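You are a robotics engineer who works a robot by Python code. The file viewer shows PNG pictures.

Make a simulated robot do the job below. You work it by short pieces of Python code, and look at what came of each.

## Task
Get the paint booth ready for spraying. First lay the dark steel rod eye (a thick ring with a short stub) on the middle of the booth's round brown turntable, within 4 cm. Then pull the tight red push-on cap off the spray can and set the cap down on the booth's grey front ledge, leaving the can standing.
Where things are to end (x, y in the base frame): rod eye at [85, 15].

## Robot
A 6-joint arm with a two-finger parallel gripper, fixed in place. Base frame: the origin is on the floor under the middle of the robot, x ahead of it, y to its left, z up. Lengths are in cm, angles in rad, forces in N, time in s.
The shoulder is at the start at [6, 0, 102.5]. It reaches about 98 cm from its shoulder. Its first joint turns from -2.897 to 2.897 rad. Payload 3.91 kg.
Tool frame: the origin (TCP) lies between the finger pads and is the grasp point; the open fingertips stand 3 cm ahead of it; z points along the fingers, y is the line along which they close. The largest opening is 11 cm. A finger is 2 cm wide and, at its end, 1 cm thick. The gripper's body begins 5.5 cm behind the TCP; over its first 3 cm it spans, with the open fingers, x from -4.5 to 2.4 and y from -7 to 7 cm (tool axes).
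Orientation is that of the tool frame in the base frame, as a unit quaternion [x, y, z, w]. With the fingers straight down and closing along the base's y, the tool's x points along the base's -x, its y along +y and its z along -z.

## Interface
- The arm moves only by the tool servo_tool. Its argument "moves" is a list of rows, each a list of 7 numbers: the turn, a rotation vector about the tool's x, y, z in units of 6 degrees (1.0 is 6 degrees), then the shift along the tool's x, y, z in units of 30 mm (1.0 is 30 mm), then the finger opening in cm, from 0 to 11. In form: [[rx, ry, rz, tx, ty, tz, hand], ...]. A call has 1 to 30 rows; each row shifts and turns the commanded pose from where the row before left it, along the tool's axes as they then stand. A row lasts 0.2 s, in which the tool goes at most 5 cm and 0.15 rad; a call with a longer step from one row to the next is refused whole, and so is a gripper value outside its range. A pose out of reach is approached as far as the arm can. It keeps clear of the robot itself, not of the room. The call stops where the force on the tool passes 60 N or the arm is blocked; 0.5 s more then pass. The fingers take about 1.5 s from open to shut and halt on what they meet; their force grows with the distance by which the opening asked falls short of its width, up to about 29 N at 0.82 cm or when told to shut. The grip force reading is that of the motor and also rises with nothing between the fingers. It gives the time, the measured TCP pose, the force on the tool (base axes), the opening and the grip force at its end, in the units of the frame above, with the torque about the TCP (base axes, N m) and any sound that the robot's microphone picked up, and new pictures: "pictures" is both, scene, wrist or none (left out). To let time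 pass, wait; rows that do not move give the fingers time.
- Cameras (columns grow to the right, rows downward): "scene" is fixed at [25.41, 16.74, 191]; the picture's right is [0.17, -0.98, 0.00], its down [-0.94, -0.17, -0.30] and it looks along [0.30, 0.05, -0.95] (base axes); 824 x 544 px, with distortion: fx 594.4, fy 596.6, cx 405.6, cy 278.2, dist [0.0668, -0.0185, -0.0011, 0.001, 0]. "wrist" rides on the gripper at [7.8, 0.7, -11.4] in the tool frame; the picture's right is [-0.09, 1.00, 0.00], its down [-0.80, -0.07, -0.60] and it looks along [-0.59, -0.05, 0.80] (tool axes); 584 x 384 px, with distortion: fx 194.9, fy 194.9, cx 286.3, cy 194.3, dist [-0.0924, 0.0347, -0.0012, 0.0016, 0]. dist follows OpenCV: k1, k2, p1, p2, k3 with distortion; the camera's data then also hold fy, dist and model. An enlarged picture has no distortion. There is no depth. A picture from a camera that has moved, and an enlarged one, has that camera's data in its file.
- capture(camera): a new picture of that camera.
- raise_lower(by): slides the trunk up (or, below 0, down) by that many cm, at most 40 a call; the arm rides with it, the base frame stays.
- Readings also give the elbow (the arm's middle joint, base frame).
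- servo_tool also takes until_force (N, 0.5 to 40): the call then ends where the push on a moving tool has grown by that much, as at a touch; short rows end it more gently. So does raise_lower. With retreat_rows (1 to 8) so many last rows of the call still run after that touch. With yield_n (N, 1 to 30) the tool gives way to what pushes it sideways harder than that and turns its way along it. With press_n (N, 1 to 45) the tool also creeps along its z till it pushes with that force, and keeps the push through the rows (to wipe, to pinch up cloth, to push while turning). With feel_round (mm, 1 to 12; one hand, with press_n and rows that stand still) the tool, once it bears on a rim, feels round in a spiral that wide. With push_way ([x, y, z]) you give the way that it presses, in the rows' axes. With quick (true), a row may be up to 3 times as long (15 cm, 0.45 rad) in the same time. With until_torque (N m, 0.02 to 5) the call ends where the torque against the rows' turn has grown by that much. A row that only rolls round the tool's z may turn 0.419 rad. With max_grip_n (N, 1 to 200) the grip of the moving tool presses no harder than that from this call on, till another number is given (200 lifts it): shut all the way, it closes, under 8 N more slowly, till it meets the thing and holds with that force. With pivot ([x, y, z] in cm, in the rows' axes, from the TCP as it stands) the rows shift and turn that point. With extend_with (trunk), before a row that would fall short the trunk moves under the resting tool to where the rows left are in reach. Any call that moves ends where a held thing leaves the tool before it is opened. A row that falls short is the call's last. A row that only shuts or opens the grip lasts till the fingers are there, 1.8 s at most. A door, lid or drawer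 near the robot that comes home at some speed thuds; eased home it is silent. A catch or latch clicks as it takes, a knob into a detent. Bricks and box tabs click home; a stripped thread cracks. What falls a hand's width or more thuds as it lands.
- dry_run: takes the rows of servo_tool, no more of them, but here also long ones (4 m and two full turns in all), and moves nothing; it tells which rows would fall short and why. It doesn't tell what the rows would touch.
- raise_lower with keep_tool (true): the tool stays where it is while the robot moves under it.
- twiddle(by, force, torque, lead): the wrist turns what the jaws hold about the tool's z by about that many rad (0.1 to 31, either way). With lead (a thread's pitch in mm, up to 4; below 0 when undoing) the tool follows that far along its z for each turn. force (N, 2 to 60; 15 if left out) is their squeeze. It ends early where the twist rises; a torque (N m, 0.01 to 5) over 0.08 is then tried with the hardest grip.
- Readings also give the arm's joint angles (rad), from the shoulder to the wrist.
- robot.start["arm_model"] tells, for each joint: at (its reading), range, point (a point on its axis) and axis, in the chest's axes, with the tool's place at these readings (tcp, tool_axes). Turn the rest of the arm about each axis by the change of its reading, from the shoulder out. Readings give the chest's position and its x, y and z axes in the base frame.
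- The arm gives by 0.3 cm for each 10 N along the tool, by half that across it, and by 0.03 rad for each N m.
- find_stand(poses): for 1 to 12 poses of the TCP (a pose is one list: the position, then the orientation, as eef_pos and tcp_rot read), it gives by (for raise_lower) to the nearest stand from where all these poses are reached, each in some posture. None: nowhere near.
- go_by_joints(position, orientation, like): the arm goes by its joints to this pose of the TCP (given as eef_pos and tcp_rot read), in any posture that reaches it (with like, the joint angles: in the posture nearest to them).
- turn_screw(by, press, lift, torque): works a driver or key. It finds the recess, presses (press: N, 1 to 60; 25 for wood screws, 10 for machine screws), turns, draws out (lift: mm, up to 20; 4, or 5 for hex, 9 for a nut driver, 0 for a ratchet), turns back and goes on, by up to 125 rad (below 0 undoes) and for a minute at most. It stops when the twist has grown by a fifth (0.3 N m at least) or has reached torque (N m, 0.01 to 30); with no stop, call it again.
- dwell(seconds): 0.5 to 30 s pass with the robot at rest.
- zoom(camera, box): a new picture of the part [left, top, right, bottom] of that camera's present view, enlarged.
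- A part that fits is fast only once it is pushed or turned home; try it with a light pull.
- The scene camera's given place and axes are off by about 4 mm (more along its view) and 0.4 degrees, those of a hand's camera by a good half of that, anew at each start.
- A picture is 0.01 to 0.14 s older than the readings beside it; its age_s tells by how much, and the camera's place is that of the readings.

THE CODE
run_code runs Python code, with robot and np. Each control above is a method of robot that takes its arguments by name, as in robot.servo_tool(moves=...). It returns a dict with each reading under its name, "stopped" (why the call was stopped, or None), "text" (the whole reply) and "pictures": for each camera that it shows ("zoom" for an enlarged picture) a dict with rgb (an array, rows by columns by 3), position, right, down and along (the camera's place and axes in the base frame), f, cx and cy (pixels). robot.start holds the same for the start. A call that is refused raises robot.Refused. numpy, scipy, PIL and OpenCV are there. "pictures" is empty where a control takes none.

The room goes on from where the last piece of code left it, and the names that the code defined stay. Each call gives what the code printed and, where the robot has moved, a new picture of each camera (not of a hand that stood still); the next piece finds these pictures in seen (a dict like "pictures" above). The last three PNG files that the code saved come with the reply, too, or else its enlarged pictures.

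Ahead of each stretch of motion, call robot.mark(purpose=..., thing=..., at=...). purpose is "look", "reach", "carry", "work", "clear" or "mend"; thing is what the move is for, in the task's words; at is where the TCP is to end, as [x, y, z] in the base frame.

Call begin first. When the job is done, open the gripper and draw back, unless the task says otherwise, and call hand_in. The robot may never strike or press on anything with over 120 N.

Request:
begin()

```text
The code runs in /workdir/runs/start0.
time_s: 0.0
eef_pos: [17.78, 41.11, 116.7]
tcp_rot: [-0.001, 1.0, 0.001, 0.0]
force: [-0.2, 0.7, 0.3]
wrist_torque: [0.01, 0.0, -0.03]
grip_width: 11.01
gripper_force: 0.1
joint angles: [-1.29, 0.052, 0.0, 1.758, 0.0, 1.332, 1.288]
elbow: [7.74, 5.57, 142.32]
trunk travel left (down, up): [-45.0, 16.0]
chest position: [-0.11, 0.01, 102.54]
chest axes: [[1.0, 0.0003, 0.0], [-0.0003, 1.0, -0.0001], [0.0, 0.0001, 1.0]]
at 0 s; pictures: scene, wrist
```

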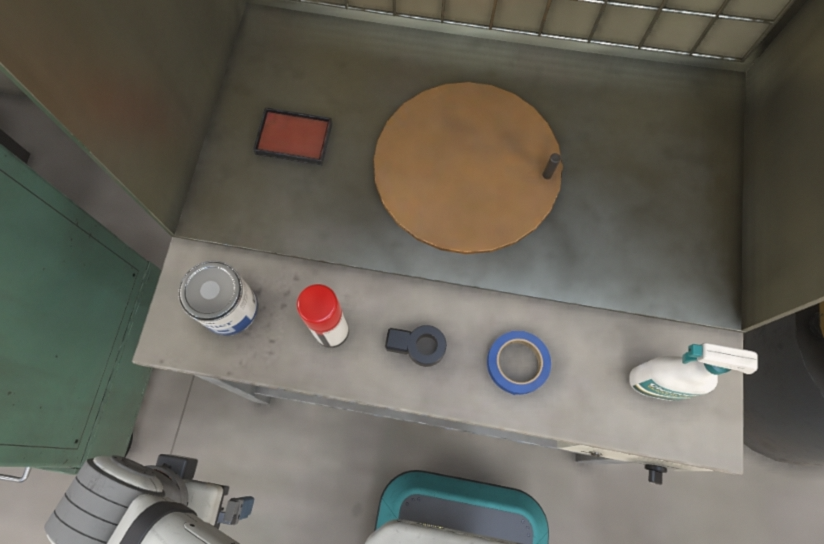

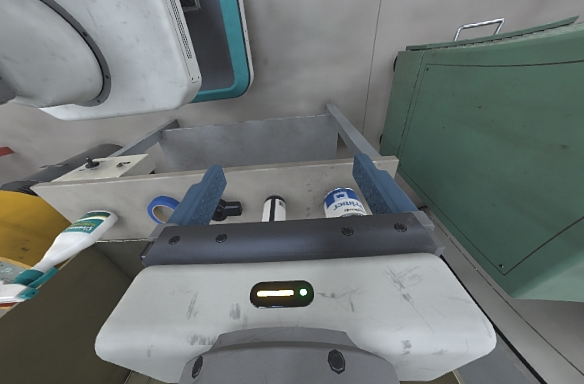

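```python
print({k:v for k,v in robot.start.items() if k not in('pictures',)})
for k,v in robot.start['pictures'].items():
    print(k,{a:b for a,b in v.items() if a!='rgb'})
from PIL import Image
z1=robot.zoom(camera='scene',box=[280,270,370,360])
z2=robot.zoom(camera='scene',box=[370,305,460,385])
z3=robot.zoom(camera='wrist',box=[190,170,310,250])
for i,z in enumerate([z1,z2,z3]):
    p=z['pictures']['zoom']; print({a:b for a,b in p.items() if a!='rgb'},p['rgb'].shape)
    Image.fromarray(p['rgb']).save(f'z{i}.png')
```

```text
{'stopped': None, 'text': 'time_s: 0.0\neef_pos: [17.78, 41.11, 116.7]\ntcp_rot: [-0.001, 1.0, 0.001, 0.0]\nforce: [-0.2, 0.7, 0.3]\nwrist_torque: [0.01, 0.0, -0.03]\ngrip_width: 11.01\ngripper_force: 0.1\njoint angles: [-1.29, 0.052, 0.0, 1.758, 0.0, 1.332, 1.288]\nelbow: [7.74, 5.57, 142.32]\ntrunk travel left (down, up): [-45.0, 16.0]\nchest position: [-0.11, 0.01, 102.54]\nchest axes: [[1.0, 0.0003, 0.0], [-0.0003, 1.0, -0.0001], [0.0, 0.0001, 1.0]]', 'time_s': 0.0, 'eef_pos': [17.78, 41.11, 116.7], 'tcp_rot': [-0.001, 1.0, 0.001, 0.0], 'force': [-0.2, 0.7, 0.3], 'wrist_torque': [0.01, 0.0, -0.03], 'grip_width': 11.01, 'gripper_force': 0.1, 'joint angles': [-1.29, 0.052, 0.0, 1.758, 0.0, 1.332, 1.288], 'elbow': [7.74, 5.57, 142.32], 'trunk travel left (down, up)': [-45.0, 16.0], 'chest position': [-0.11, 0.01, 102.54], 'chest axes': [[1.0, 0.0003, 0.0], [-0.0003, 1.0, -0.0001], [0.0, 0.0001, 1.0]], 'arm_model': {'at': [-1.29015, 0.05219, 0.0, 1.75702, -0.00017, 1.33099, 1.28823], 'range': [[-2.86234, 2.86234], [-1.46608, 2.05949], [0.0, 0.0], [0.03491, 2.56563], [-2.86234, 2.86234], [-2.00713, 2.00713], [-3.00197, 3.00197]], 'point': [[6.0, -0.01, -15.98], [6.0, -0.01, 0.02], [6.18, 0.59, 12.0], [7.63, 5.62, 39.76], [11.06, 17.54, 40.64],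 [17.83, 41.03, 34.7], [17.84, 41.04, 27.7]], 'axis': [[0.0, 0.0001, -1.0], [-0.9609, 0.277, 0.0], [0.0, 0.0, 0.0], [-0.9609, 0.277, 0.0], [0.2692, 0.9337, -0.2362], [-0.9609, 0.277, -0.0002], [0.0005, 0.0013, -1.0]], 'slides': [False, False, False, False, False, False, False], 'tcp': [17.84, 41.06, 14.2], 'tool_axes': [[-1.0, -0.002, -0.0005], [-0.002, 1.0, 0.0013], [0.0005, 0.0013, -1.0]]}}
scene {'position': array([ 25.41,  16.74, 191.  ]), 'right': array([ 0.1731, -0.9849,  0.    ]), 'down': array([-0.9383, -0.165 , -0.3039]), 'along': array([ 0.2993,  0.0526, -0.9527]), 'f': 594.4, 'cx': 405.6, 'cy': 278.2, 'fy': 596.6, 'dist': array([ 0.0668, -0.0185, -0.0011,  0.001 ,  0.    ]), 'model': 'radial', 'age_s': 0.072}
wrist {'position': array([ 10.  ,  41.72, 128.13]), 'right': array([0.0844, 0.9964, 0.0028]), 'down': array([ 0.8008, -0.0695,  0.5949]), 'along': array([ 0.5929, -0.0479, -0.8038]), 'f': 194.9, 'cx': 286.3, 'cy': 194.3, 'fy': 194.9, 'dist': array([-0.0924,  0.0347, -0.0012,  0.0016,  0.    ]), 'model': 'radial', 'age_s': 0.033}
{'position': array([ 25.41,  16.74, 191.  ]), 'right': array([ 0.1731, -0.9849,  0.    ]), 'down': array([-0.9383, -0.165 , -0.3039]), 'along': array([ 0.2993,  0.0526, -0.9527]), 'f': 3603.2, 'cx': 899.8, 'cy': 49.3, 'age_s': 0.072} (543, 824, 3)
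{'position': array([ 25.41,  16.74, 191.  ]), 'right': array([ 0.1731, -0.9849,  0.    ]), 'down': array([-0.9383, -0.165 , -0.3039]), 'along': array([ 0.2993,  0.0526, -0.9527]), 'f': 4056.7, 'cx': 347.9, 'cy': -182.0, 'age_s': 0.072} (543, 824, 3)
{'position': array([ 10.  ,  41.72, 128.13]), 'right': array([0.0844, 0.9964, 0.0028]), 'down': array([ 0.8008, -0.0695,  0.5949]), 'along': array([ 0.5929, -0.0479, -0.8038]), 'f': 911.1, 'cx': 468.4, 'cy': 116.1, 'age_s': 0.033} (385, 584, 3)
at 0 s; pictures: z0.png, z1.png, z2.png
```

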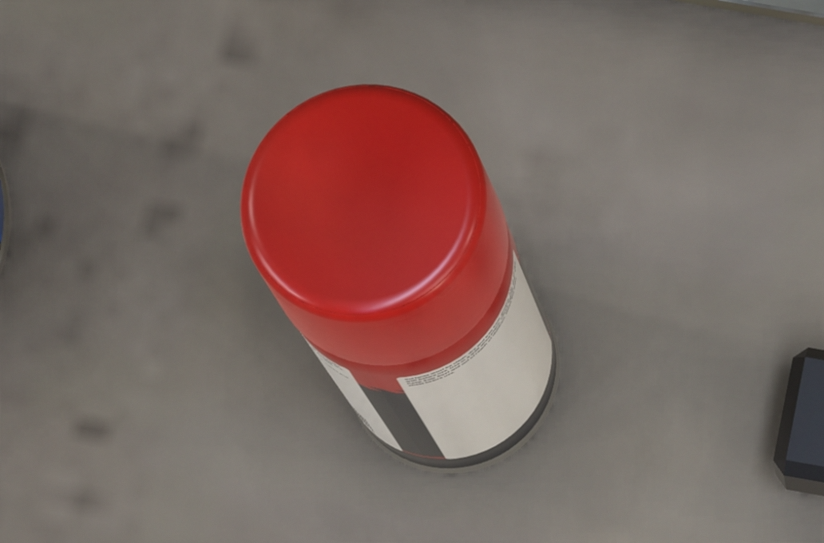

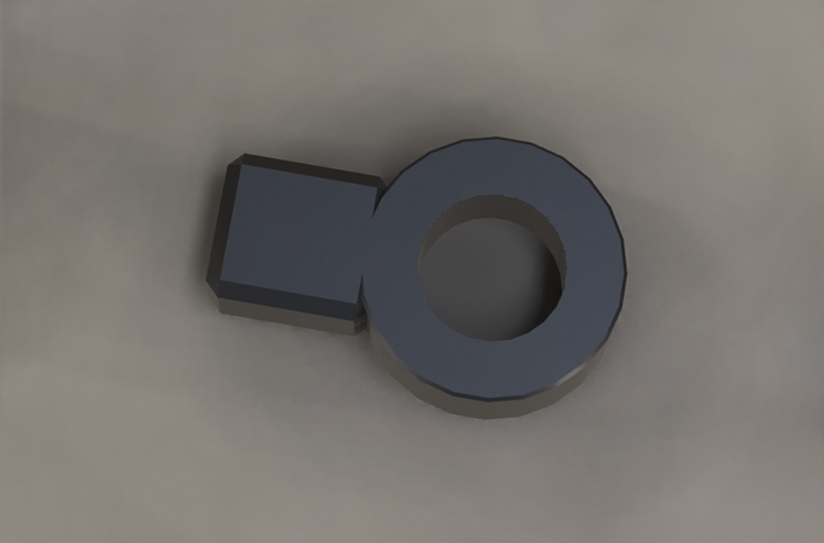

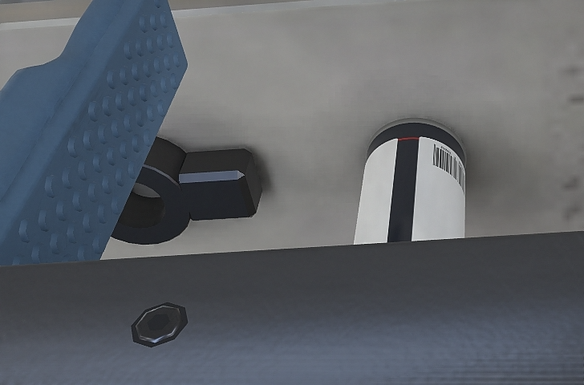

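```python
import cv2
from scipy.spatial.transform import Rotation as R
def ray(p,u,v):
    if 'dist' in p and p.get('dist') is not None:
        K=np.array([[p['f'],0,p['cx']],[0,p.get('fy',p['f']),p['cy']],[0,0,1.]])
        x,y=cv2.undistortPointsIter(np.array([[[u,v]]],float),K,np.array(p['dist'],float),None,None,(3,100,1e-9))[0,0]
    else:
        x,y=(u-p['cx'])/p['f'],(v-p['cy'])/p['f']
    d=np.array(p['along'])+x*np.array(p['right'])+y*np.array(p['down'])
    return np.array(p['position'],float),d/np.linalg.norm(d)
def onz(p,u,v,z):
    o,d=ray(p,u,v); return o+d*(z-o[2])/d[2]
def tri(*obs):
    A=np.zeros((3,3));b=np.zeros(3);rs=[ray(*o) for o in obs]
    for o,d in rs:
        M=np.eye(3)-np.outer(d,d);A+=M;b+=M@o
    x=np.linalg.solve(A,b)
    return x.round(2),[round(np.linalg.norm(np.cross(x-o,d)),2) for o,d in rs]
def proj(p,X):
    X=np.atleast_2d(X)-np.array(p['position'])
    c=np.stack([X@np.array(p['right']),X@np.array(p['down']),X@np.array(p['along'])],1)
    if 'dist' in p and p.get('dist') is not None:
        K=np.array([[p['f'],0,p['cx']],[0,p.get('fy',p['f']),p['cy']],[0,0,1.]])
        return cv2.projectPoints(c,np.zeros(3),np.zeros(3),K,np.array(p['dist'],float))[0][:,0]
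    return np.stack([p['cx']+p['f']*c[:,0]/c[:,2],p['cy']+p['f']*c[:,1]/c[:,2]],1)
S=robot.start['pictures']['scene'];W0=robot.start['pictures']['wrist']
Z1,Z2,Z3=[z['pictures']['zoom'] for z in(z1,z2,z3)]
print('ledge front-left corner',tri((S,133,362),(W0,398,159)))
print('ledge front-right corner',tri((S,743,473),(W0,31,187)))
print('stub top near-left',tri((Z2,220,281),(Z3,238,180)))
print('stub top far-left',tri((Z2,241,165),(Z3,252,215)))
zs=[robot.zoom(camera='scene',box=b)['pictures']['zoom'] for b in ([360,70,580,260],[110,220,290,380])]+[robot.zoom(camera='wrist',box=[310,130,430,230])['pictures']['zoom']]
for i,p in enumerate(zs): Image.fromarray(p['rgb']).save(f'z{i}.png')
```

```text
ledge front-left corner (array([35.31, 69.57, 81.38]), [np.float64(0.37), np.float64(0.37)])
ledge front-right corner (array([ 35.63, -40.75,  80.24]), [np.float64(0.13), np.float64(0.13)])
stub top near-left (array([45.78, 24.  , 84.37]), [np.float64(0.32), np.float64(0.32)])
stub top far-left (array([49.05, 24.07, 84.06]), [np.float64(0.35), np.float64(0.35)])
at 0 s; pictures: z0.png, z1.png, z2.png
```

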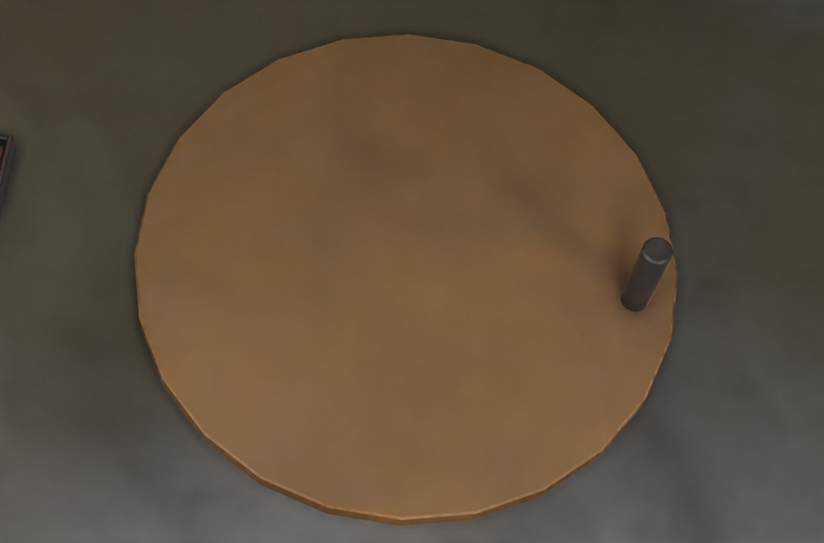

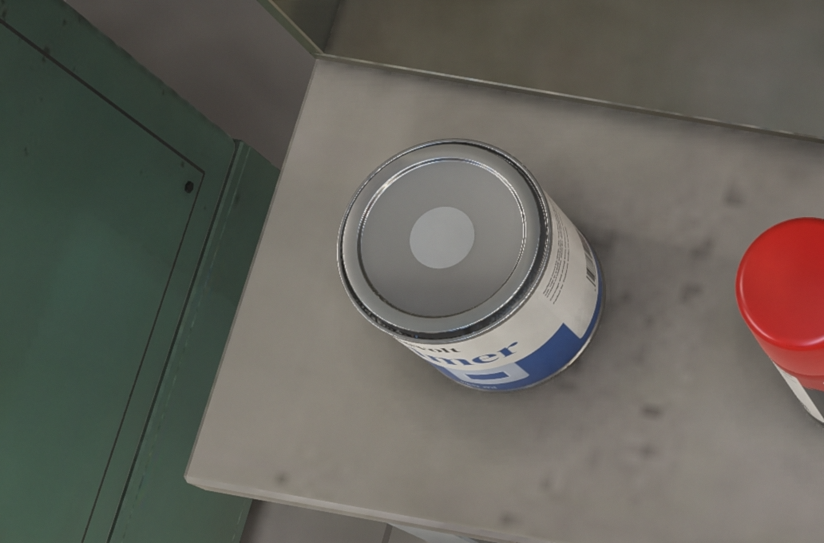

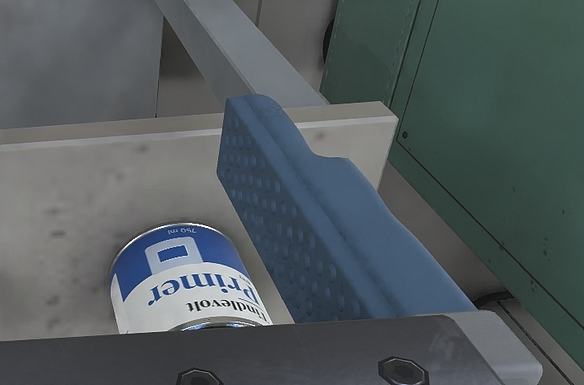

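```python
ZT,ZP,ZW=zs
print('corner',tri((ZP,186,478),(ZW,396,118)))
print('stub bottom near-left',tri((Z2,221,313),(Z3,245,150)))
print('stub side top near-left',tri((Z2,218,297),(Z3,239,171)))
def circ(P):
    P=np.array(P)[:,:2];A=np.c_[2*P,np.ones(len(P))];s=np.linalg.lstsq(A,(P**2).sum(1),rcond=None)[0]
    r=np.sqrt(s[2]+s[0]**2+s[1]**2);return s[:2].round(2),round(r,2),round(np.std(np.linalg.norm(P-s[:2],axis=1)),2)
for z in (84,84.5):
    print(z,'ring',circ([onz(Z2,u,v,z) for u,v in[(497,137),(626,270),(490,401),(363,285),(400,175),(590,180),(585,365),(400,365)]]))
    print('hole',circ([onz(Z2,u,v,z) for u,v in[(493,194),(567,268),(493,341),(418,268)]]))
    print('stub',[onz(Z2,u,v,z).round(2) for u,v in[(241,165),(378,188),(357,304),(220,281),(245,153),(218,297),(207,280),(228,166)]])
for z in (82,84,86,88):
    print(z,'tt',circ([onz(ZT,u,v,z) for u,v in[(408,35),(136,255),(400,518),(676,285),(203,432),(603,450),(222,98),(593,107)]]), onz(ZT,634,300,z).round(1))
for z in(80.5,81):
    print('can base',circ([onz(Z1,u,v,z) for u,v in[(557,370),(545,412),(500,455),(447,468),(400,456)]]))
for z in(98,100,101,102):
    print(z,'cap top',circ([onz(Z1,u,v,z) for u,v in[(368,85),(242,205),(280,118),(450,117),(485,195),(365,320)]]))
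print('ledge back',onz(S,173,236,81),onz(S,742,332,81))
print('booth back',onz(S,248,5,81),onz(S,745,72,81))
print('left wall top edge', ray(S,0,62), ray(S,173,236))
print('tape',onz(S,519,363,83),'primer',onz(S,228,305,81))
```

```text
corner (array([35.31, 69.38, 81.98]), [np.float64(0.39), np.float64(0.39)])
stub bottom near-left (array([45.42, 24.  , 81.78]), [np.float64(0.35), np.float64(0.35)])
stub side top near-left (array([45.45, 24.02, 83.87]), [np.float64(0.34), np.float64(0.34)])
84 ring (array([47.26, 16.63]), np.float64(3.56), np.float64(0.03))
hole (array([47.28, 16.66]), np.float64(1.99), np.float64(0.0))
stub [array([48.86, 23.79, 84.  ]), array([48.87, 20.04, 84.  ]), array([45.67, 20.05, 84.  ]), array([45.65, 23.76, 84.  ]), array([49.2 , 23.74, 84.  ]), array([45.21, 23.74, 84.  ]), array([45.61, 24.11, 84.  ]), array([48.77, 24.13, 84.  ])]
84.5 ring (array([47.15, 16.63]), np.float64(3.55), np.float64(0.03))
hole (array([47.18, 16.66]), np.float64(1.98), np.float64(0.0))
stub [array([48.75, 23.75, 84.5 ]), array([48.77, 20.03, 84.5 ]), array([45.57, 20.04, 84.5 ]), array([45.55, 23.73, 84.5 ]), array([49.09, 23.71, 84.5 ]), array([45.12, 23.71, 84.5 ]), array([45.52, 24.08, 84.5 ]), array([48.66, 24.09, 84.5 ])]
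82 tt (array([85.92, 14.5 ]), np.float64(19.11), np.float64(0.07)) [86.  -1.7 82. ]
84 tt (array([84.81, 14.54]), np.float64(18.76), np.float64(0.07)) [84.9 -1.3 84. ]
86 tt (array([83.7 , 14.58]), np.float64(18.41), np.float64(0.07)) [83.8 -1.  86. ]
88 tt (array([82.59, 14.62]), np.float64(18.06), np.float64(0.07)) [82.7 -0.7 88. ]
can base (array([47.49, 34.83]), np.float64(3.27), np.float64(0.01))
can base (array([47.39, 34.74]), np.float64(3.26), np.float64(0.01))
98 cap top (array([47.95, 35.27]), np.float64(3.26), np.float64(0.02))
100 cap top (array([47.46, 34.87]), np.float64(3.19), np.float64(0.02))
101 cap top (array([47.22, 34.68]), np.float64(3.15), np.float64(0.02))
102 cap top (array([46.98, 34.48]), np.float64(3.12), np.float64(0.02))
ledge back [60.57392663 69.42726107 81.        ] [ 60.44409057 -40.31519667  81.        ]
booth back [116.57719583  68.48222713  81.        ] [117.35400278 -40.0689834   81.        ]
left wall top edge (array([ 25.41,  16.74, 191.  ]), array([ 0.41118021,  0.61038464, -0.67702395])) (array([ 25.41,  16.74, 191.  ]), array([ 0.27702348,  0.41507334, -0.86658647]))
tape [47.02230116 -0.3876262  83.        ] primer [48.8380175  55.22244127 81.        ]
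at 0 s; pictures: none, as the robot has not moved
```

```python
from scipy.spatial.transform import Slerp
st={'p':np.array(robot.start['eef_pos']),'r':R.from_quat(robot.start['tcp_rot']),'g':11.0}
R0=R.from_quat([0,1,0,0])
def ori(yaw,lean): return R.from_euler('z',yaw,degrees=True)*R.from_euler('y',-lean,degrees=True)*R0
def upd(o,show=True):
    st['p']=np.array(o['eef_pos']);st['r']=R.from_quat(o['tcp_rot'])
    if show: print(o['text'])
    return o
def torows(poses,p=None,r=None):
    p=st['p'] if p is None else p; r=st['r'] if r is None else r; rows=[]
    for q,s,g in poses:
        rows.append([*(np.degrees((r.inv()*s).as_rotvec())/6),*(r.inv().apply(np.array(q)-p)/3),g]);p,r=np.array(q),s
    return [[float(x) for x in w] for w in rows]
def path(wps,v=3.5,w=0.125,blend=3.0,ramp=3):
    """wps: (pos,rot,grip); rounded corners, eased ends"""
    P=np.array([st['p']]+[a[0] for a in wps],float);Rs=R.concatenate([st['r']]+[a[1] for a in wps]);G=[st['g']]+[a[2] for a in wps]
    c=[0]
    for i in range(len(wps)): c.append(c[-1]+max(np.linalg.norm(P[i+1]-P[i])/v,(Rs[i].inv()*Rs[i+1]).magnitude()/w,1e-3))
    L=c[-1];sl=Slerp(c,Rs)
    n=1
    while True:
        vel=np.array([min(1,(i+1)/(ramp+1),(n-i)/(ramp+1)) for i in range(n)])
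        if vel.sum()>=L:break
        n+=1
    s=np.cumsum(vel)/vel.sum()*L;out=[]
    for t in s:
        t=min(t,L);h=min(blend/v,t,L-t);ts=np.linspace(t-h,t+h,15)
        out.append((np.array([np.interp(ts,c,P[:,k]).mean() for k in range(3)]),sl(t),float(np.interp(t,c,G))))
    return out
def go(poses,show=True,**kw):
    o=robot.servo_tool(moves=torows(poses),**kw);st['g']=poses[-1][2];return upd(o,show)
for lean in (0,10,15,20):
    rg=ori(90,lean);rp=ori(8,lean)
    print(lean,robot.dry_run(moves=torows([([47.2,13.5,95],rg,10),([47.2,16.2,84.8],rg,10),([47.2,16.2,93],rg,10),([83.6,14.7,93],rp,10),([83.6,14.7,87],rp,10)]))['text'])
```

```text
0 would fall short: row 4, 5 (row 4: the arm is stretched; short by 2.6 cm and 0.105 rad; no clear posture reaches the last pose from here; it does with the tool turned by [0.419, -0.314, 0.0] rad about the base axes; with extend_with the robot looks for a place from which the rows are in reach)
10 every row is in reach
15 every row is in reach
20 every row is in reach
at 0 s; pictures: scene, wrist
```

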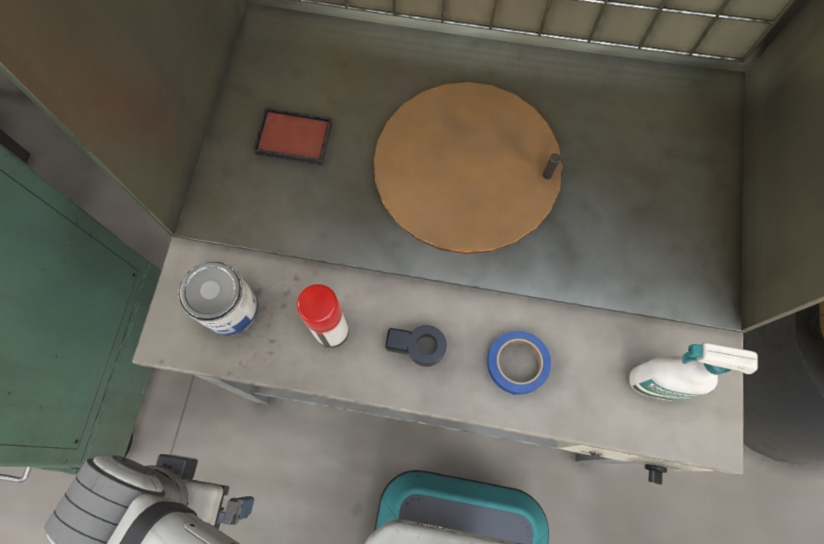

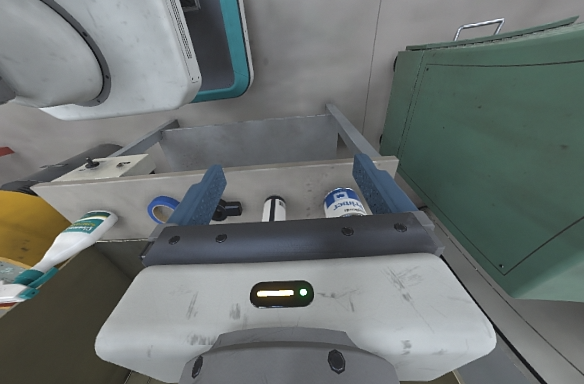

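```python
rg=ori(90,14)
robot.mark(purpose='reach',thing='dark steel rod eye',at=[47.2,14.2,93])
o=go(path([([47.2,14.2,93],rg,10.0)]))
```

```text
time_s: 3.9
eef_pos: [47.33, 14.25, 93.1]
tcp_rot: [-0.702, 0.702, 0.086, 0.087]
force: [0.4, 0.6, 0.2]
wrist_torque: [0.02, -0.01, 0.06]
grip_width: 9.98
gripper_force: 0.0
joint angles: [-0.218, 0.318, 0.0, 2.143, 0.394, 0.663, -1.662]
elbow: [21.79, 3.47, 139.09]
joints allow a turn about the tool's z of: [4.538, -1.222]
trunk travel left (down, up): [-45.0, 16.0]
chest position: [-0.09, 0.01, 102.54]
chest axes: [[1.0, 0.0003, -0.0002], [-0.0003, 1.0, -0.0001], [0.0002, 0.0001, 1.0]]
at 4 s; pictures: scene, wrist
```

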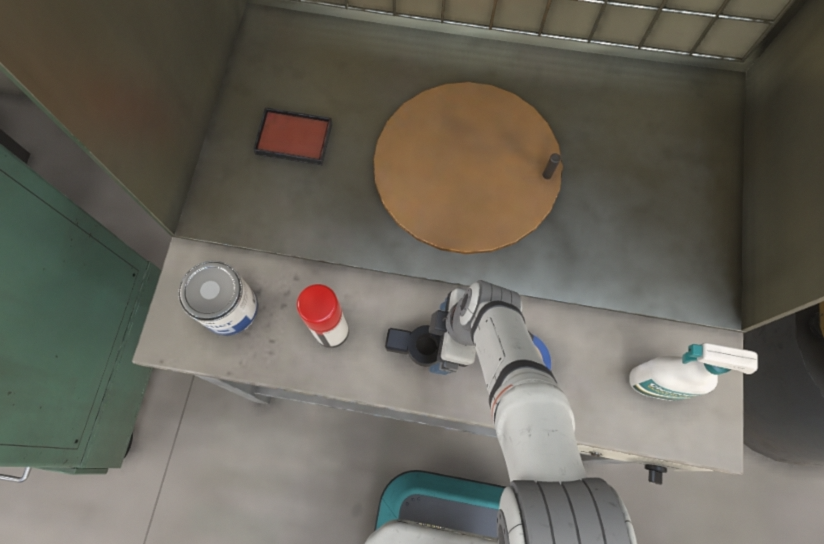

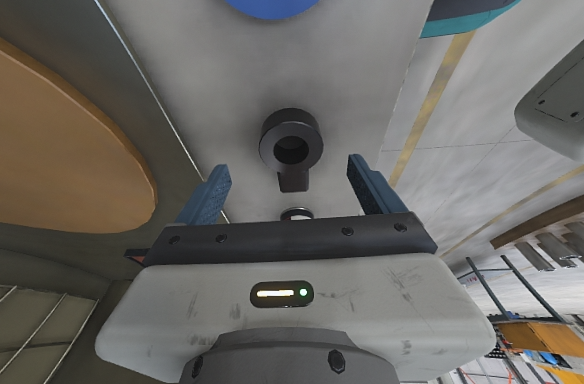

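```python
W1=seen['wrist']
A=robot.zoom(camera='wrist',box=[225,100,360,230])['pictures']['zoom']
B=robot.zoom(camera='wrist',box=[0,20,240,260])['pictures']['zoom']
def save(p,name,k=2,pts=None):
    im=cv2.resize(np.ascontiguousarray(p['rgb']),None,fx=k,fy=k,interpolation=cv2.INTER_CUBIC)
    if pts is not None:
        for u,v in proj(p,np.array(pts)):
            if abs(u)<5000 and abs(v)<5000: cv2.circle(im,(int(round((u+.5)*k-.5)),int(round((v+.5)*k-.5))),1,(0,255,0),-1)
    Image.fromarray(im).save(name)
def ring(c,r,n=48):
    t=np.linspace(0,2*np.pi,n,endpoint=False);return np.c_[c[0]+r*np.cos(t),c[1]+r*np.sin(t),np.full(n,c[2])]
save(A,'a.png',2,np.r_[ring([47.26,16.63,84],3.56),ring([47.26,16.63,84],1.99),ring([47.4,34.75,81],3.26)])
save(B,'b.png',2,np.r_[ring([84.81,14.54,84],18.76,120)])
```

```text
at 4 s; pictures: a.png, b.png
```

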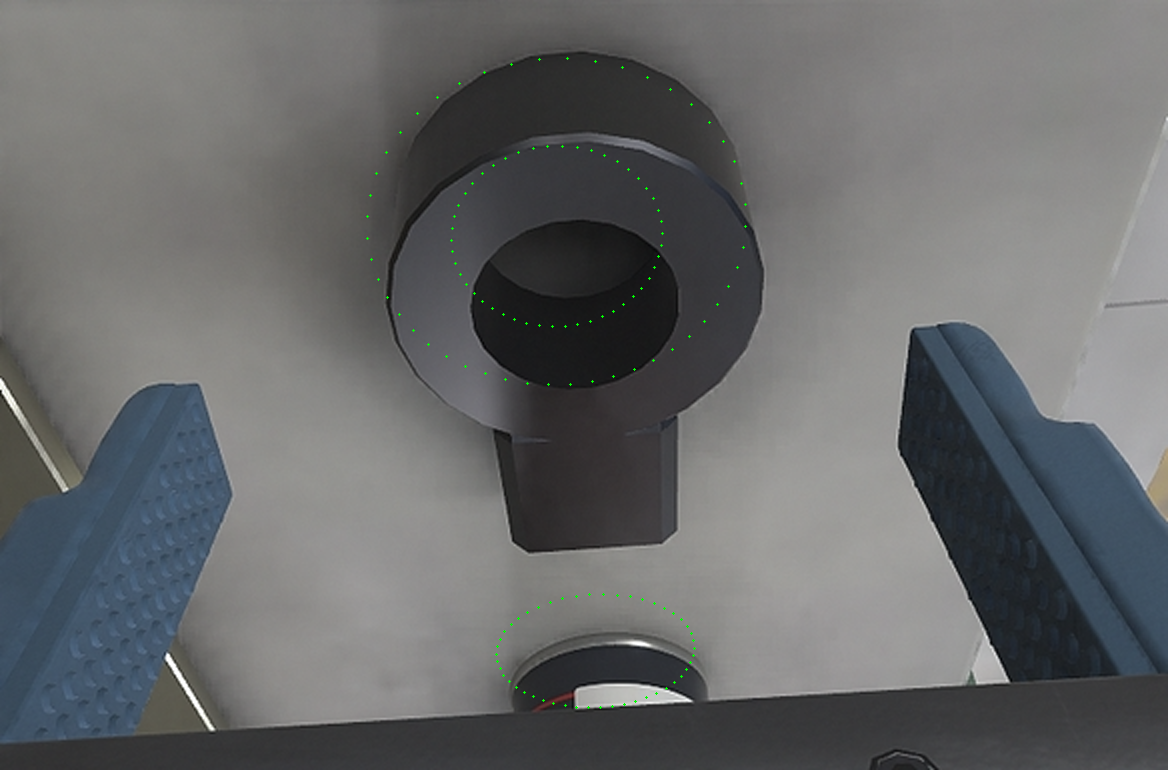

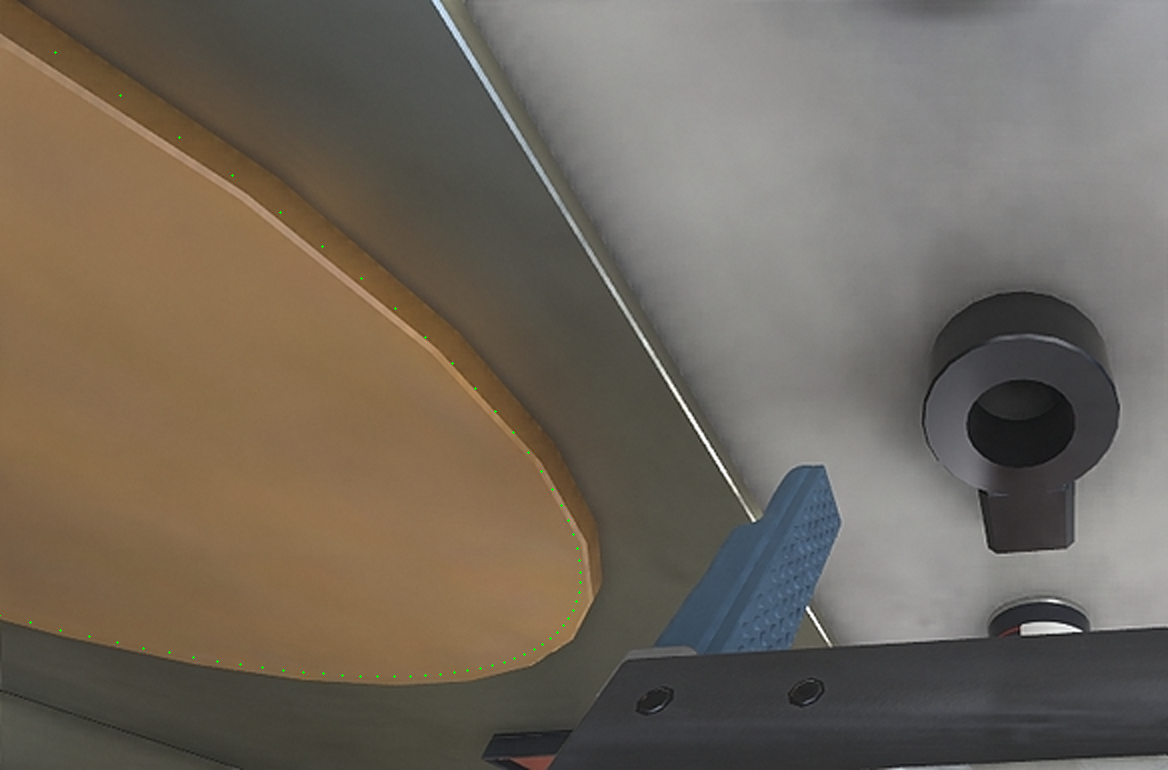

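```python
h=lambda L:[((u+.5)/2-.5,(v+.5)/2-.5) for u,v in L]
top=h([(580,133),(764,275),(388,290),(440,185),(715,180),(730,370),(440,392)])
hole=h([(580,220),(679,295),(575,388),(472,308)])
bot=h([(580,52),(480,78),(420,135),(665,72),(722,125)])
holeb=h([(494,266),(530,290),(572,297),(620,286),(657,255)])
for z in (84,84.5,85,85.5,86):
    print(z,'w',circ([onz(A,u,v,z) for u,v in top]),circ([onz(A,u,v,z) for u,v in hole]))
    print('   s',circ([onz(Z2,u,v,z) for u,v in[(497,137),(626,270),(490,401),(363,285),(400,175),(590,180),(585,365),(400,365)]]),circ([onz(Z2,u,v,z) for u,v in[(493,194),(567,268),(493,341),(418,268)]]))
for z in (81,81.5,82,82.5):
    print(z,'bot',circ([onz(A,u,v,z) for u,v in bot]),circ([onz(A,u,v,z) for u,v in holeb]),onz(A,*bot[0],z).round(2),onz(A,*holeb[2],z).round(2),'can',onz(A,305,316,z).round(2))
print(tri((A,331,271.5),(Z3,238,180)),tri((A,331,271.5),(Z2,220,281)))
print(tri((A,264,275.5),(Z3,252,215)),tri((A,264,275.5),(Z2,241,165)))
# fingertips as a check of the hand camera
for y in(-5,5):
    for x in(1,-1): print(x,y,proj(A,st['p']+st['r'].apply([x,y,3]))*2)
```

```text
84 w (array([46.98, 18.13]), np.float64(3.7), np.float64(0.02)) (array([47.01, 18.25]), np.float64(2.07), np.float64(0.0))
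   s (array([47.26, 16.63]), np.float64(3.56), np.float64(0.03)) (array([47.28, 16.66]), np.float64(1.99), np.float64(0.0))
84.5 w (array([46.97, 17.75]), np.float64(3.6), np.float64(0.02)) (array([47.  , 17.86]), np.float64(2.02), np.float64(0.0))
   s (array([47.15, 16.63]), np.float64(3.55), np.float64(0.03)) (array([47.18, 16.66]), np.float64(1.98), np.float64(0.0))
85 w (array([46.96, 17.36]), np.float64(3.5), np.float64(0.02)) (array([46.99, 17.47]), np.float64(1.96), np.float64(0.0))
   s (array([47.05, 16.63]), np.float64(3.53), np.float64(0.03)) (array([47.08, 16.66]), np.float64(1.97), np.float64(0.0))
85.5 w (array([46.95, 16.97]), np.float64(3.4), np.float64(0.02)) (array([46.98, 17.08]), np.float64(1.9), np.float64(0.0))
   s (array([46.95, 16.63]), np.float64(3.51), np.float64(0.03)) (array([46.97, 16.66]), np.float64(1.96), np.float64(0.0))
86 w (array([46.95, 16.58]), np.float64(3.3), np.float64(0.02)) (array([46.97, 16.69]), np.float64(1.85), np.float64(0.0))
   s (array([46.85, 16.63]), np.float64(3.5), np.float64(0.03)) (array([46.87, 16.66]), np.float64(1.96), np.float64(0.0))
81 bot (array([46.97, 18.19]), np.float64(3.71), np.float64(0.01)) (array([46.95, 18.07]), np.float64(2.17), np.float64(0.0)) [46.55 14.51 81.  ] [47.12 20.23 81.  ] can [46.84 33.57 81.  ]
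81.5 bot (array([46.96, 17.85]), np.float64(3.62), np.float64(0.01)) (array([46.94, 17.74]), np.float64(2.12), np.float64(0.0)) [46.56 14.26 81.5 ] [47.11 19.84 81.5 ] can [46.83 32.87 81.5 ]
82 bot (array([46.96, 17.52]), np.float64(3.54), np.float64(0.01)) (array([46.93, 17.41]), np.float64(2.07), np.float64(0.0)) [46.56 14.01 82.  ] [47.1  19.46 82.  ] can [46.83 32.17 82.  ]
82.5 bot (array([46.95, 17.18]), np.float64(3.45), np.float64(0.01)) (array([46.93, 17.08]), np.float64(2.01), np.float64(0.0)) [46.56 13.76 82.5 ] [47.09 19.08 82.5 ] can [46.83 31.48 82.5 ]
(array([45.44, 24.5 , 85.04]), [np.float64(0.02), np.float64(0.02)]) (array([45.4 , 23.67, 85.69]), [np.float64(0.07), np.float64(0.07)])
(array([48.61, 24.63, 84.85]), [np.float64(0.01), np.float64(0.01)]) (array([48.51, 23.68, 85.65]), [np.float64(0.02), np.float64(0.02)])
1 -5 [[191.42813927 366.27066582]]
-1 -5 [[228.31829866 485.74160915]]
1 5 [[913.05725986 305.59773699]]
-1 5 [[899.1210953  433.36869201]]
at 4 s; pictures: none, as the robot has not moved
```

```python
robot.mark(purpose='reach',thing='dark steel rod eye',at=[47.0,16.8,85.7])
ps=path([([47.0,16.8,85.7],rg,10.0)],v=2.5)
o=go(ps+[(ps[-1][0],rg,0.0)])
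```

```text
time_s: 7.3
eef_pos: [47.03, 16.77, 85.54]
tcp_rot: [0.705, -0.699, -0.088, -0.082]
force: [1.2, 1.1, 2.0]
wrist_torque: [-0.03, 0.29, 0.09]
grip_width: 4.37
gripper_force: 28.7
joint angles: [-0.279, 0.482, 0.0, 2.164, 0.513, 0.49, -1.751]
elbow: [27.19, 6.08, 136.41]
joints allow a turn about the tool's z of: [4.712, -1.222]
trunk travel left (down, up): [-45.0, 16.0]
chest position: [-0.09, 0.01, 102.54]
chest axes: [[1.0, 0.0003, -0.0002], [-0.0003, 1.0, -0.0001], [0.0002, 0.0001, 1.0]]
at 7 s; pictures: scene, wrist
```

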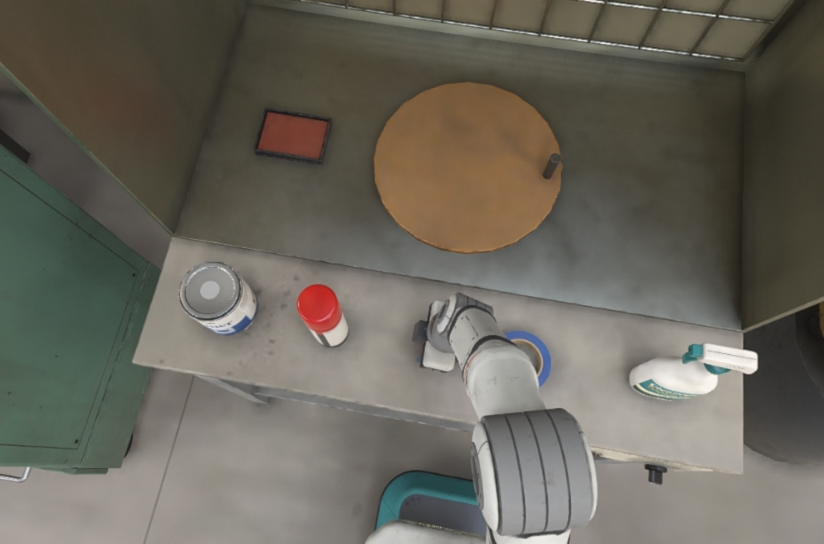

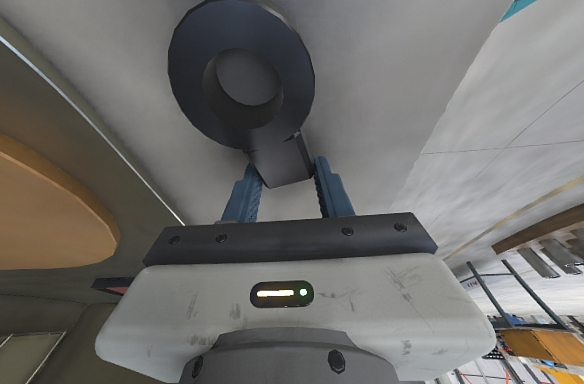

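```python
W2=seen['wrist'];S2=seen['scene']
C=robot.zoom(camera='wrist',box=[130,0,400,230])['pictures']['zoom']
D=robot.zoom(camera='scene',box=[390,290,570,410])['pictures']['zoom']
save(C,'a.png',2);save(D,'b.png',1)
a=np.hstack([S['rgb'][320:405,470:565],S2['rgb'][320:405,470:565]]);Image.fromarray(cv2.resize(a,None,fx=6,fy=6,interpolation=cv2.INTER_CUBIC)).save('c.png')
```

```text
at 7 s; pictures: a.png, b.png, c.png
```

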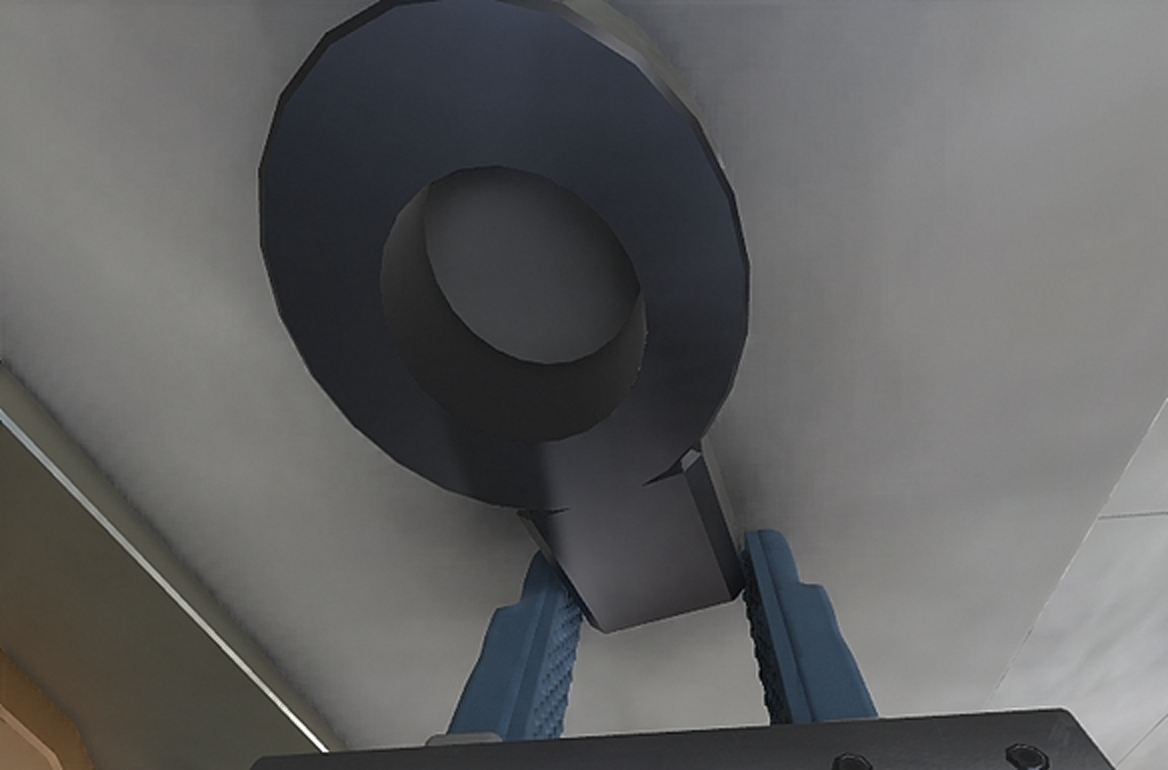

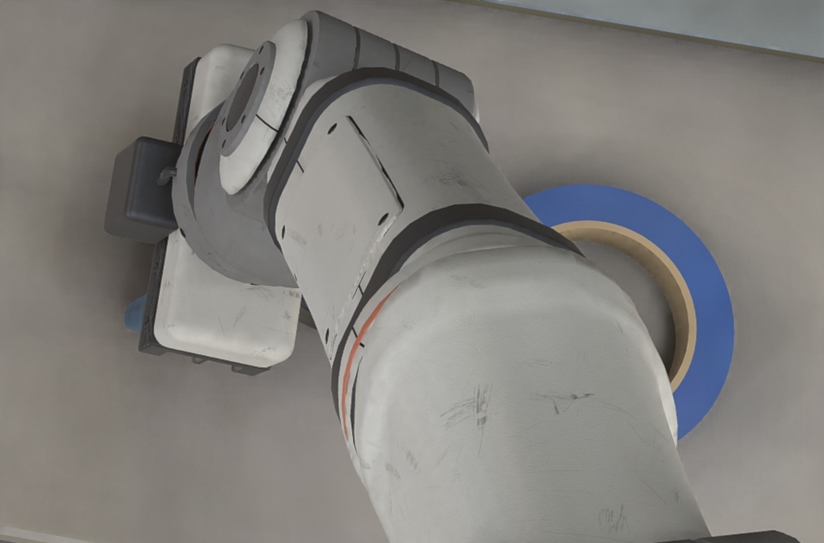

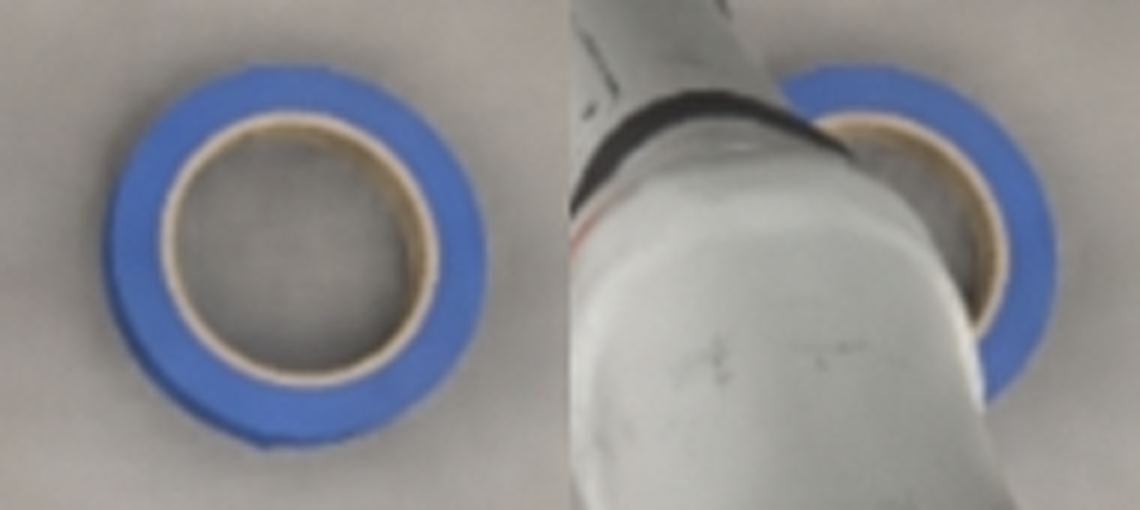

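```python
top=h([(260,178),(260,245),(280,315),(352,425),(455,490),(749,265),(745,340),(729,393),(326,33),(280,98)])
hole=h([(495,165),(430,183),(381,275),(410,360),(550,441),(620,412),(647,330),(600,212)])
holeb=h([(425,215),(440,280),(480,335),(548,364),(605,346),(638,295)])
for z in (84.5,85,85.5,86):
    print(z,'w',circ([onz(C,u,v,z) for u,v in top]),circ([onz(C,u,v,z) for u,v in hole]),[onz(C,u,v,z)[:2].round(2) for u,v in h([(606,632),(732,599),(683,469),(534,520)])])
for z in (81.5,82,82.5,83): print(z,circ([onz(C,u,v,z) for u,v in holeb]))
for y in(-2.185,2.185):
    for x in(1,-1): print(x,y,proj(C,st['p']+st['r'].apply([x,y,3]))*2,(st['p']+st['r'].apply([x,y,3])).round(2))
# ledge edges from both hand pictures
for z in(81.5,82,82.5,83):
    print(z,'front',onz(A,*h([(1107,295)])[0],z)[0].round(2),onz(C,*h([(1100,512)])[0],z)[0].round(2),'back',onz(A,*h([(2,382)])[0],z)[0].round(2),onz(C,*h([(2,412)])[0],z)[0].round(2))
```

```text
84.5 w (array([48.79, 10.56]), np.float64(3.68), np.float64(0.02)) (array([48.75, 10.63]), np.float64(2.07), np.float64(0.04)) [array([48.47, 18.12]), array([45.29, 17.27]), array([46.29, 13.54]), array([49.45, 14.46])]
85 w (array([48.68, 10.37]), np.float64(3.51), np.float64(0.02)) (array([48.65, 10.44]), np.float64(1.97), np.float64(0.04)) [array([48.38, 17.56]), array([45.35, 16.75]), array([46.31, 13.2 ]), array([49.31, 14.08])]
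85.5 w (array([48.57, 10.18]), np.float64(3.33), np.float64(0.02)) (array([48.54, 10.24]), np.float64(1.87), np.float64(0.04)) [array([48.28, 17.  ]), array([45.41, 16.23]), array([46.32, 12.87]), array([49.17, 13.7 ])]
86 w (array([48.46,  9.98]), np.float64(3.15), np.float64(0.02)) (array([48.43, 10.04]), np.float64(1.77), np.float64(0.04)) [array([48.19, 16.44]), array([45.47, 15.72]), array([46.33, 12.53]), array([49.03, 13.32])]
81.5 (array([48.76, 10.6 ]), np.float64(2.04), np.float64(0.02))
82 (array([48.68, 10.45]), np.float64(1.96), np.float64(0.02))
82.5 (array([48.6, 10.3]), np.float64(1.89), np.float64(0.02))
83 (array([48.51, 10.15]), np.float64(1.81), np.float64(0.02))
1 -2.185 [[570.67652443 530.67837337]] [49.19 16.54 82.37]
-1 -2.185 [[583.34365328 597.10679393]] [49.18 18.48 82.85]
1 2.185 [[741.77457407 516.22640839]] [44.82 16.49 82.4 ]
-1 2.185 [[742.50213138 584.65838144]] [44.81 18.44 82.88]
81.5 front 34.97 34.9 back 60.88 61.42
82 front 35.26 35.34 back 60.53 60.87
82.5 front 35.54 35.77 back 60.19 60.31
83 front 35.82 36.21 back 59.85 59.75
at 7 s; pictures: none, as the robot has not moved
```

```python
yaw=105.3;ax=np.array([np.cos(np.radians(yaw)),np.sin(np.radians(yaw)),0])
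rg=ori(yaw,20);pg=np.array([48.70,10.4,85.55])+3.85*ax
rp=ori(10,20);axp=np.array([np.cos(np.radians(10)),np.sin(np.radians(10)),0]);pp=np.array([83.7,14.8,87.5])+4.0*axp
print(pg,pp,robot.dry_run(moves=torows([(pg,rg,7),(pg+[0,0,7],rg,7),(pp+[0,0,5],rp,7),(pp,rp,7)]))['text'])
robot.mark(purpose='mend',thing='dark steel rod eye',at=pg.round(2).tolist())
st['g']=7.0
o=go([(st['p'],st['r'],7.0)]+path([(pg,rg,7.0)],v=2,w=0.1,ramp=2))
```

```text
[47.68408876 14.11354606 85.55      ] [87.63923101 15.49459271 87.5       ] every row is in reach
time_s: 9.3
eef_pos: [47.47, 14.14, 85.7]
tcp_rot: [0.781, -0.6, -0.135, -0.109]
force: [0.4, -0.2, -0.3]
wrist_torque: [0.0, 0.0, -0.01]
grip_width: 7.03
gripper_force: 0.0
joint angles: [-0.168, 0.508, 0.0, 2.136, 0.63, 0.616, -2.204]
elbow: [28.62, 3.81, 135.35]
joints allow a turn about the tool's z of: [5.236, -0.698]
trunk travel left (down, up): [-45.0, 16.0]
chest position: [-0.08, -0.0, 102.54]
chest axes: [[1.0, 0.0002, -0.0004], [-0.0002, 1.0, 0.0], [0.0004, 0.0, 1.0]]
at 9 s; pictures: scene, wrist
```

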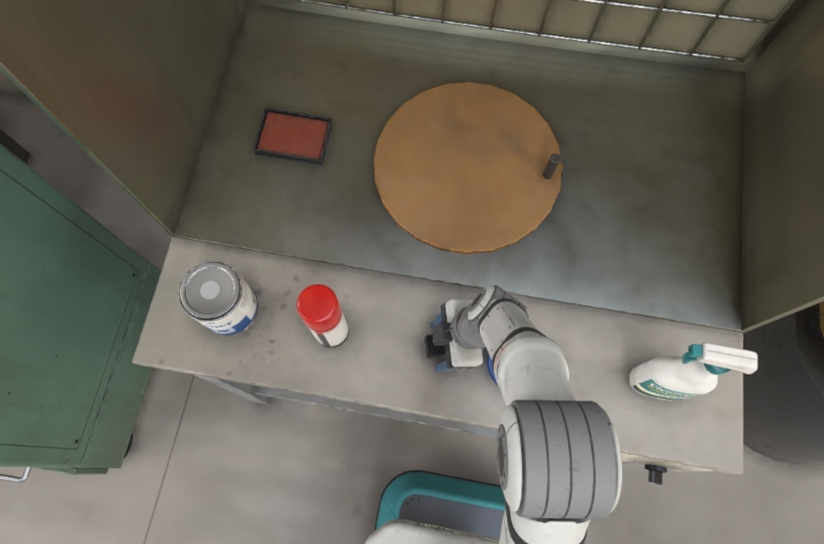

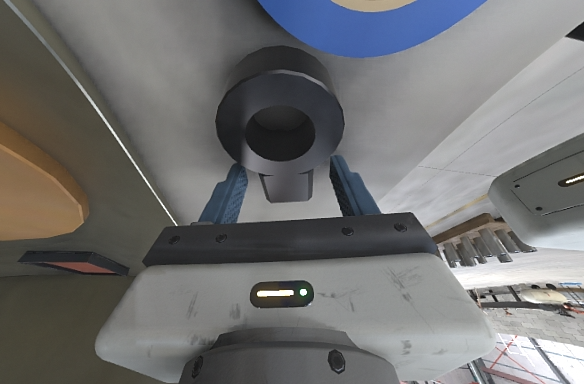

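```python
o=go([(st['p'],st['r'],0.0)])
```

```text
time_s: 10.6
eef_pos: [47.49, 14.09, 85.75]
tcp_rot: [0.781, -0.6, -0.136, -0.107]
force: [-0.2, 0.4, 1.2]
mean force: [0.43, -0.05, 0.27]
wrist_torque: [-0.02, 0.05, 0.03]
grip_width: 3.96
gripper_force: 29.0
joint angles: [-0.168, 0.511, 0.0, 2.131, 0.62, 0.625, -2.196]
elbow: [28.62, 3.81, 135.35]
joints allow a turn about the tool's z of: [5.236, -0.698]
trunk travel left (down, up): [-45.0, 16.0]
chest position: [-0.1, -0.0, 102.54]
chest axes: [[1.0, 0.0002, -0.0001], [-0.0002, 1.0, 0.0], [0.0001, 0.0, 1.0]]
at 11 s; pictures: scene, wrist
```

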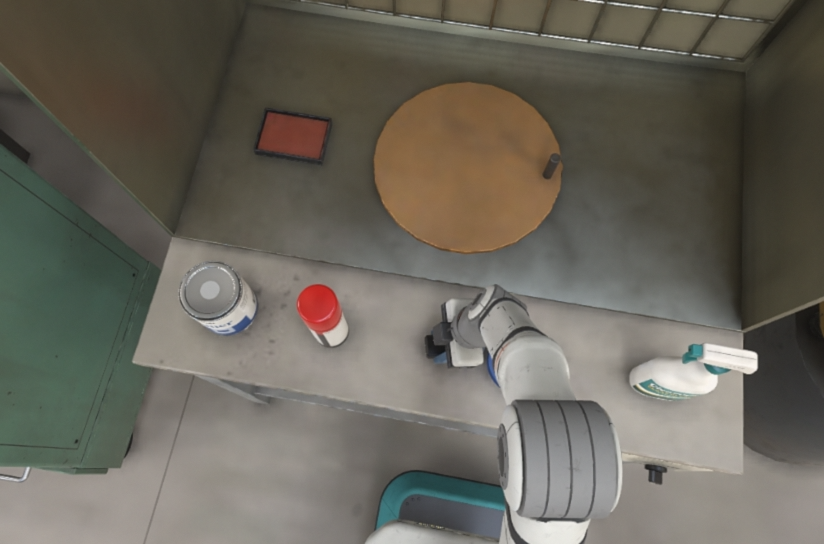

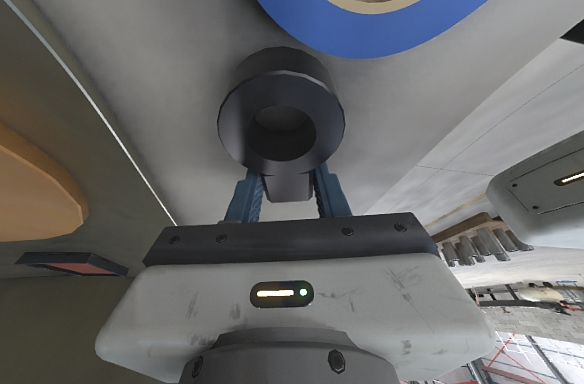

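```python
W3=seen['wrist'];pgr=st['p'].copy();rgr=st['r']
robot.mark(purpose='carry',thing='dark steel rod eye',at=[48.0,14.4,89.5])
o=go(path([([48.0,14.4,89.5],st['r'],0.0)],v=1.3,ramp=2))
```

```text
time_s: 11.9
eef_pos: [48.06, 14.28, 89.27]
tcp_rot: [0.782, -0.598, -0.138, -0.108]
force: [-0.3, 0.1, -8.7]
wrist_torque: [0.19, 0.06, -0.01]
grip_width: 3.96
gripper_force: 29.1
joint angles: [-0.168, 0.442, 0.0, 2.103, 0.559, 0.709, -2.114]
elbow: [25.97, 3.23, 136.9]
joints allow a turn about the tool's z of: [5.061, -0.873]
trunk travel left (down, up): [-45.0, 16.0]
chest position: [-0.06, 0.02, 102.54]
chest axes: [[1.0, 0.0002, -0.0005], [-0.0002, 1.0, -0.0002], [0.0005, 0.0002, 1.0]]
at 12 s; pictures: scene, wrist
```

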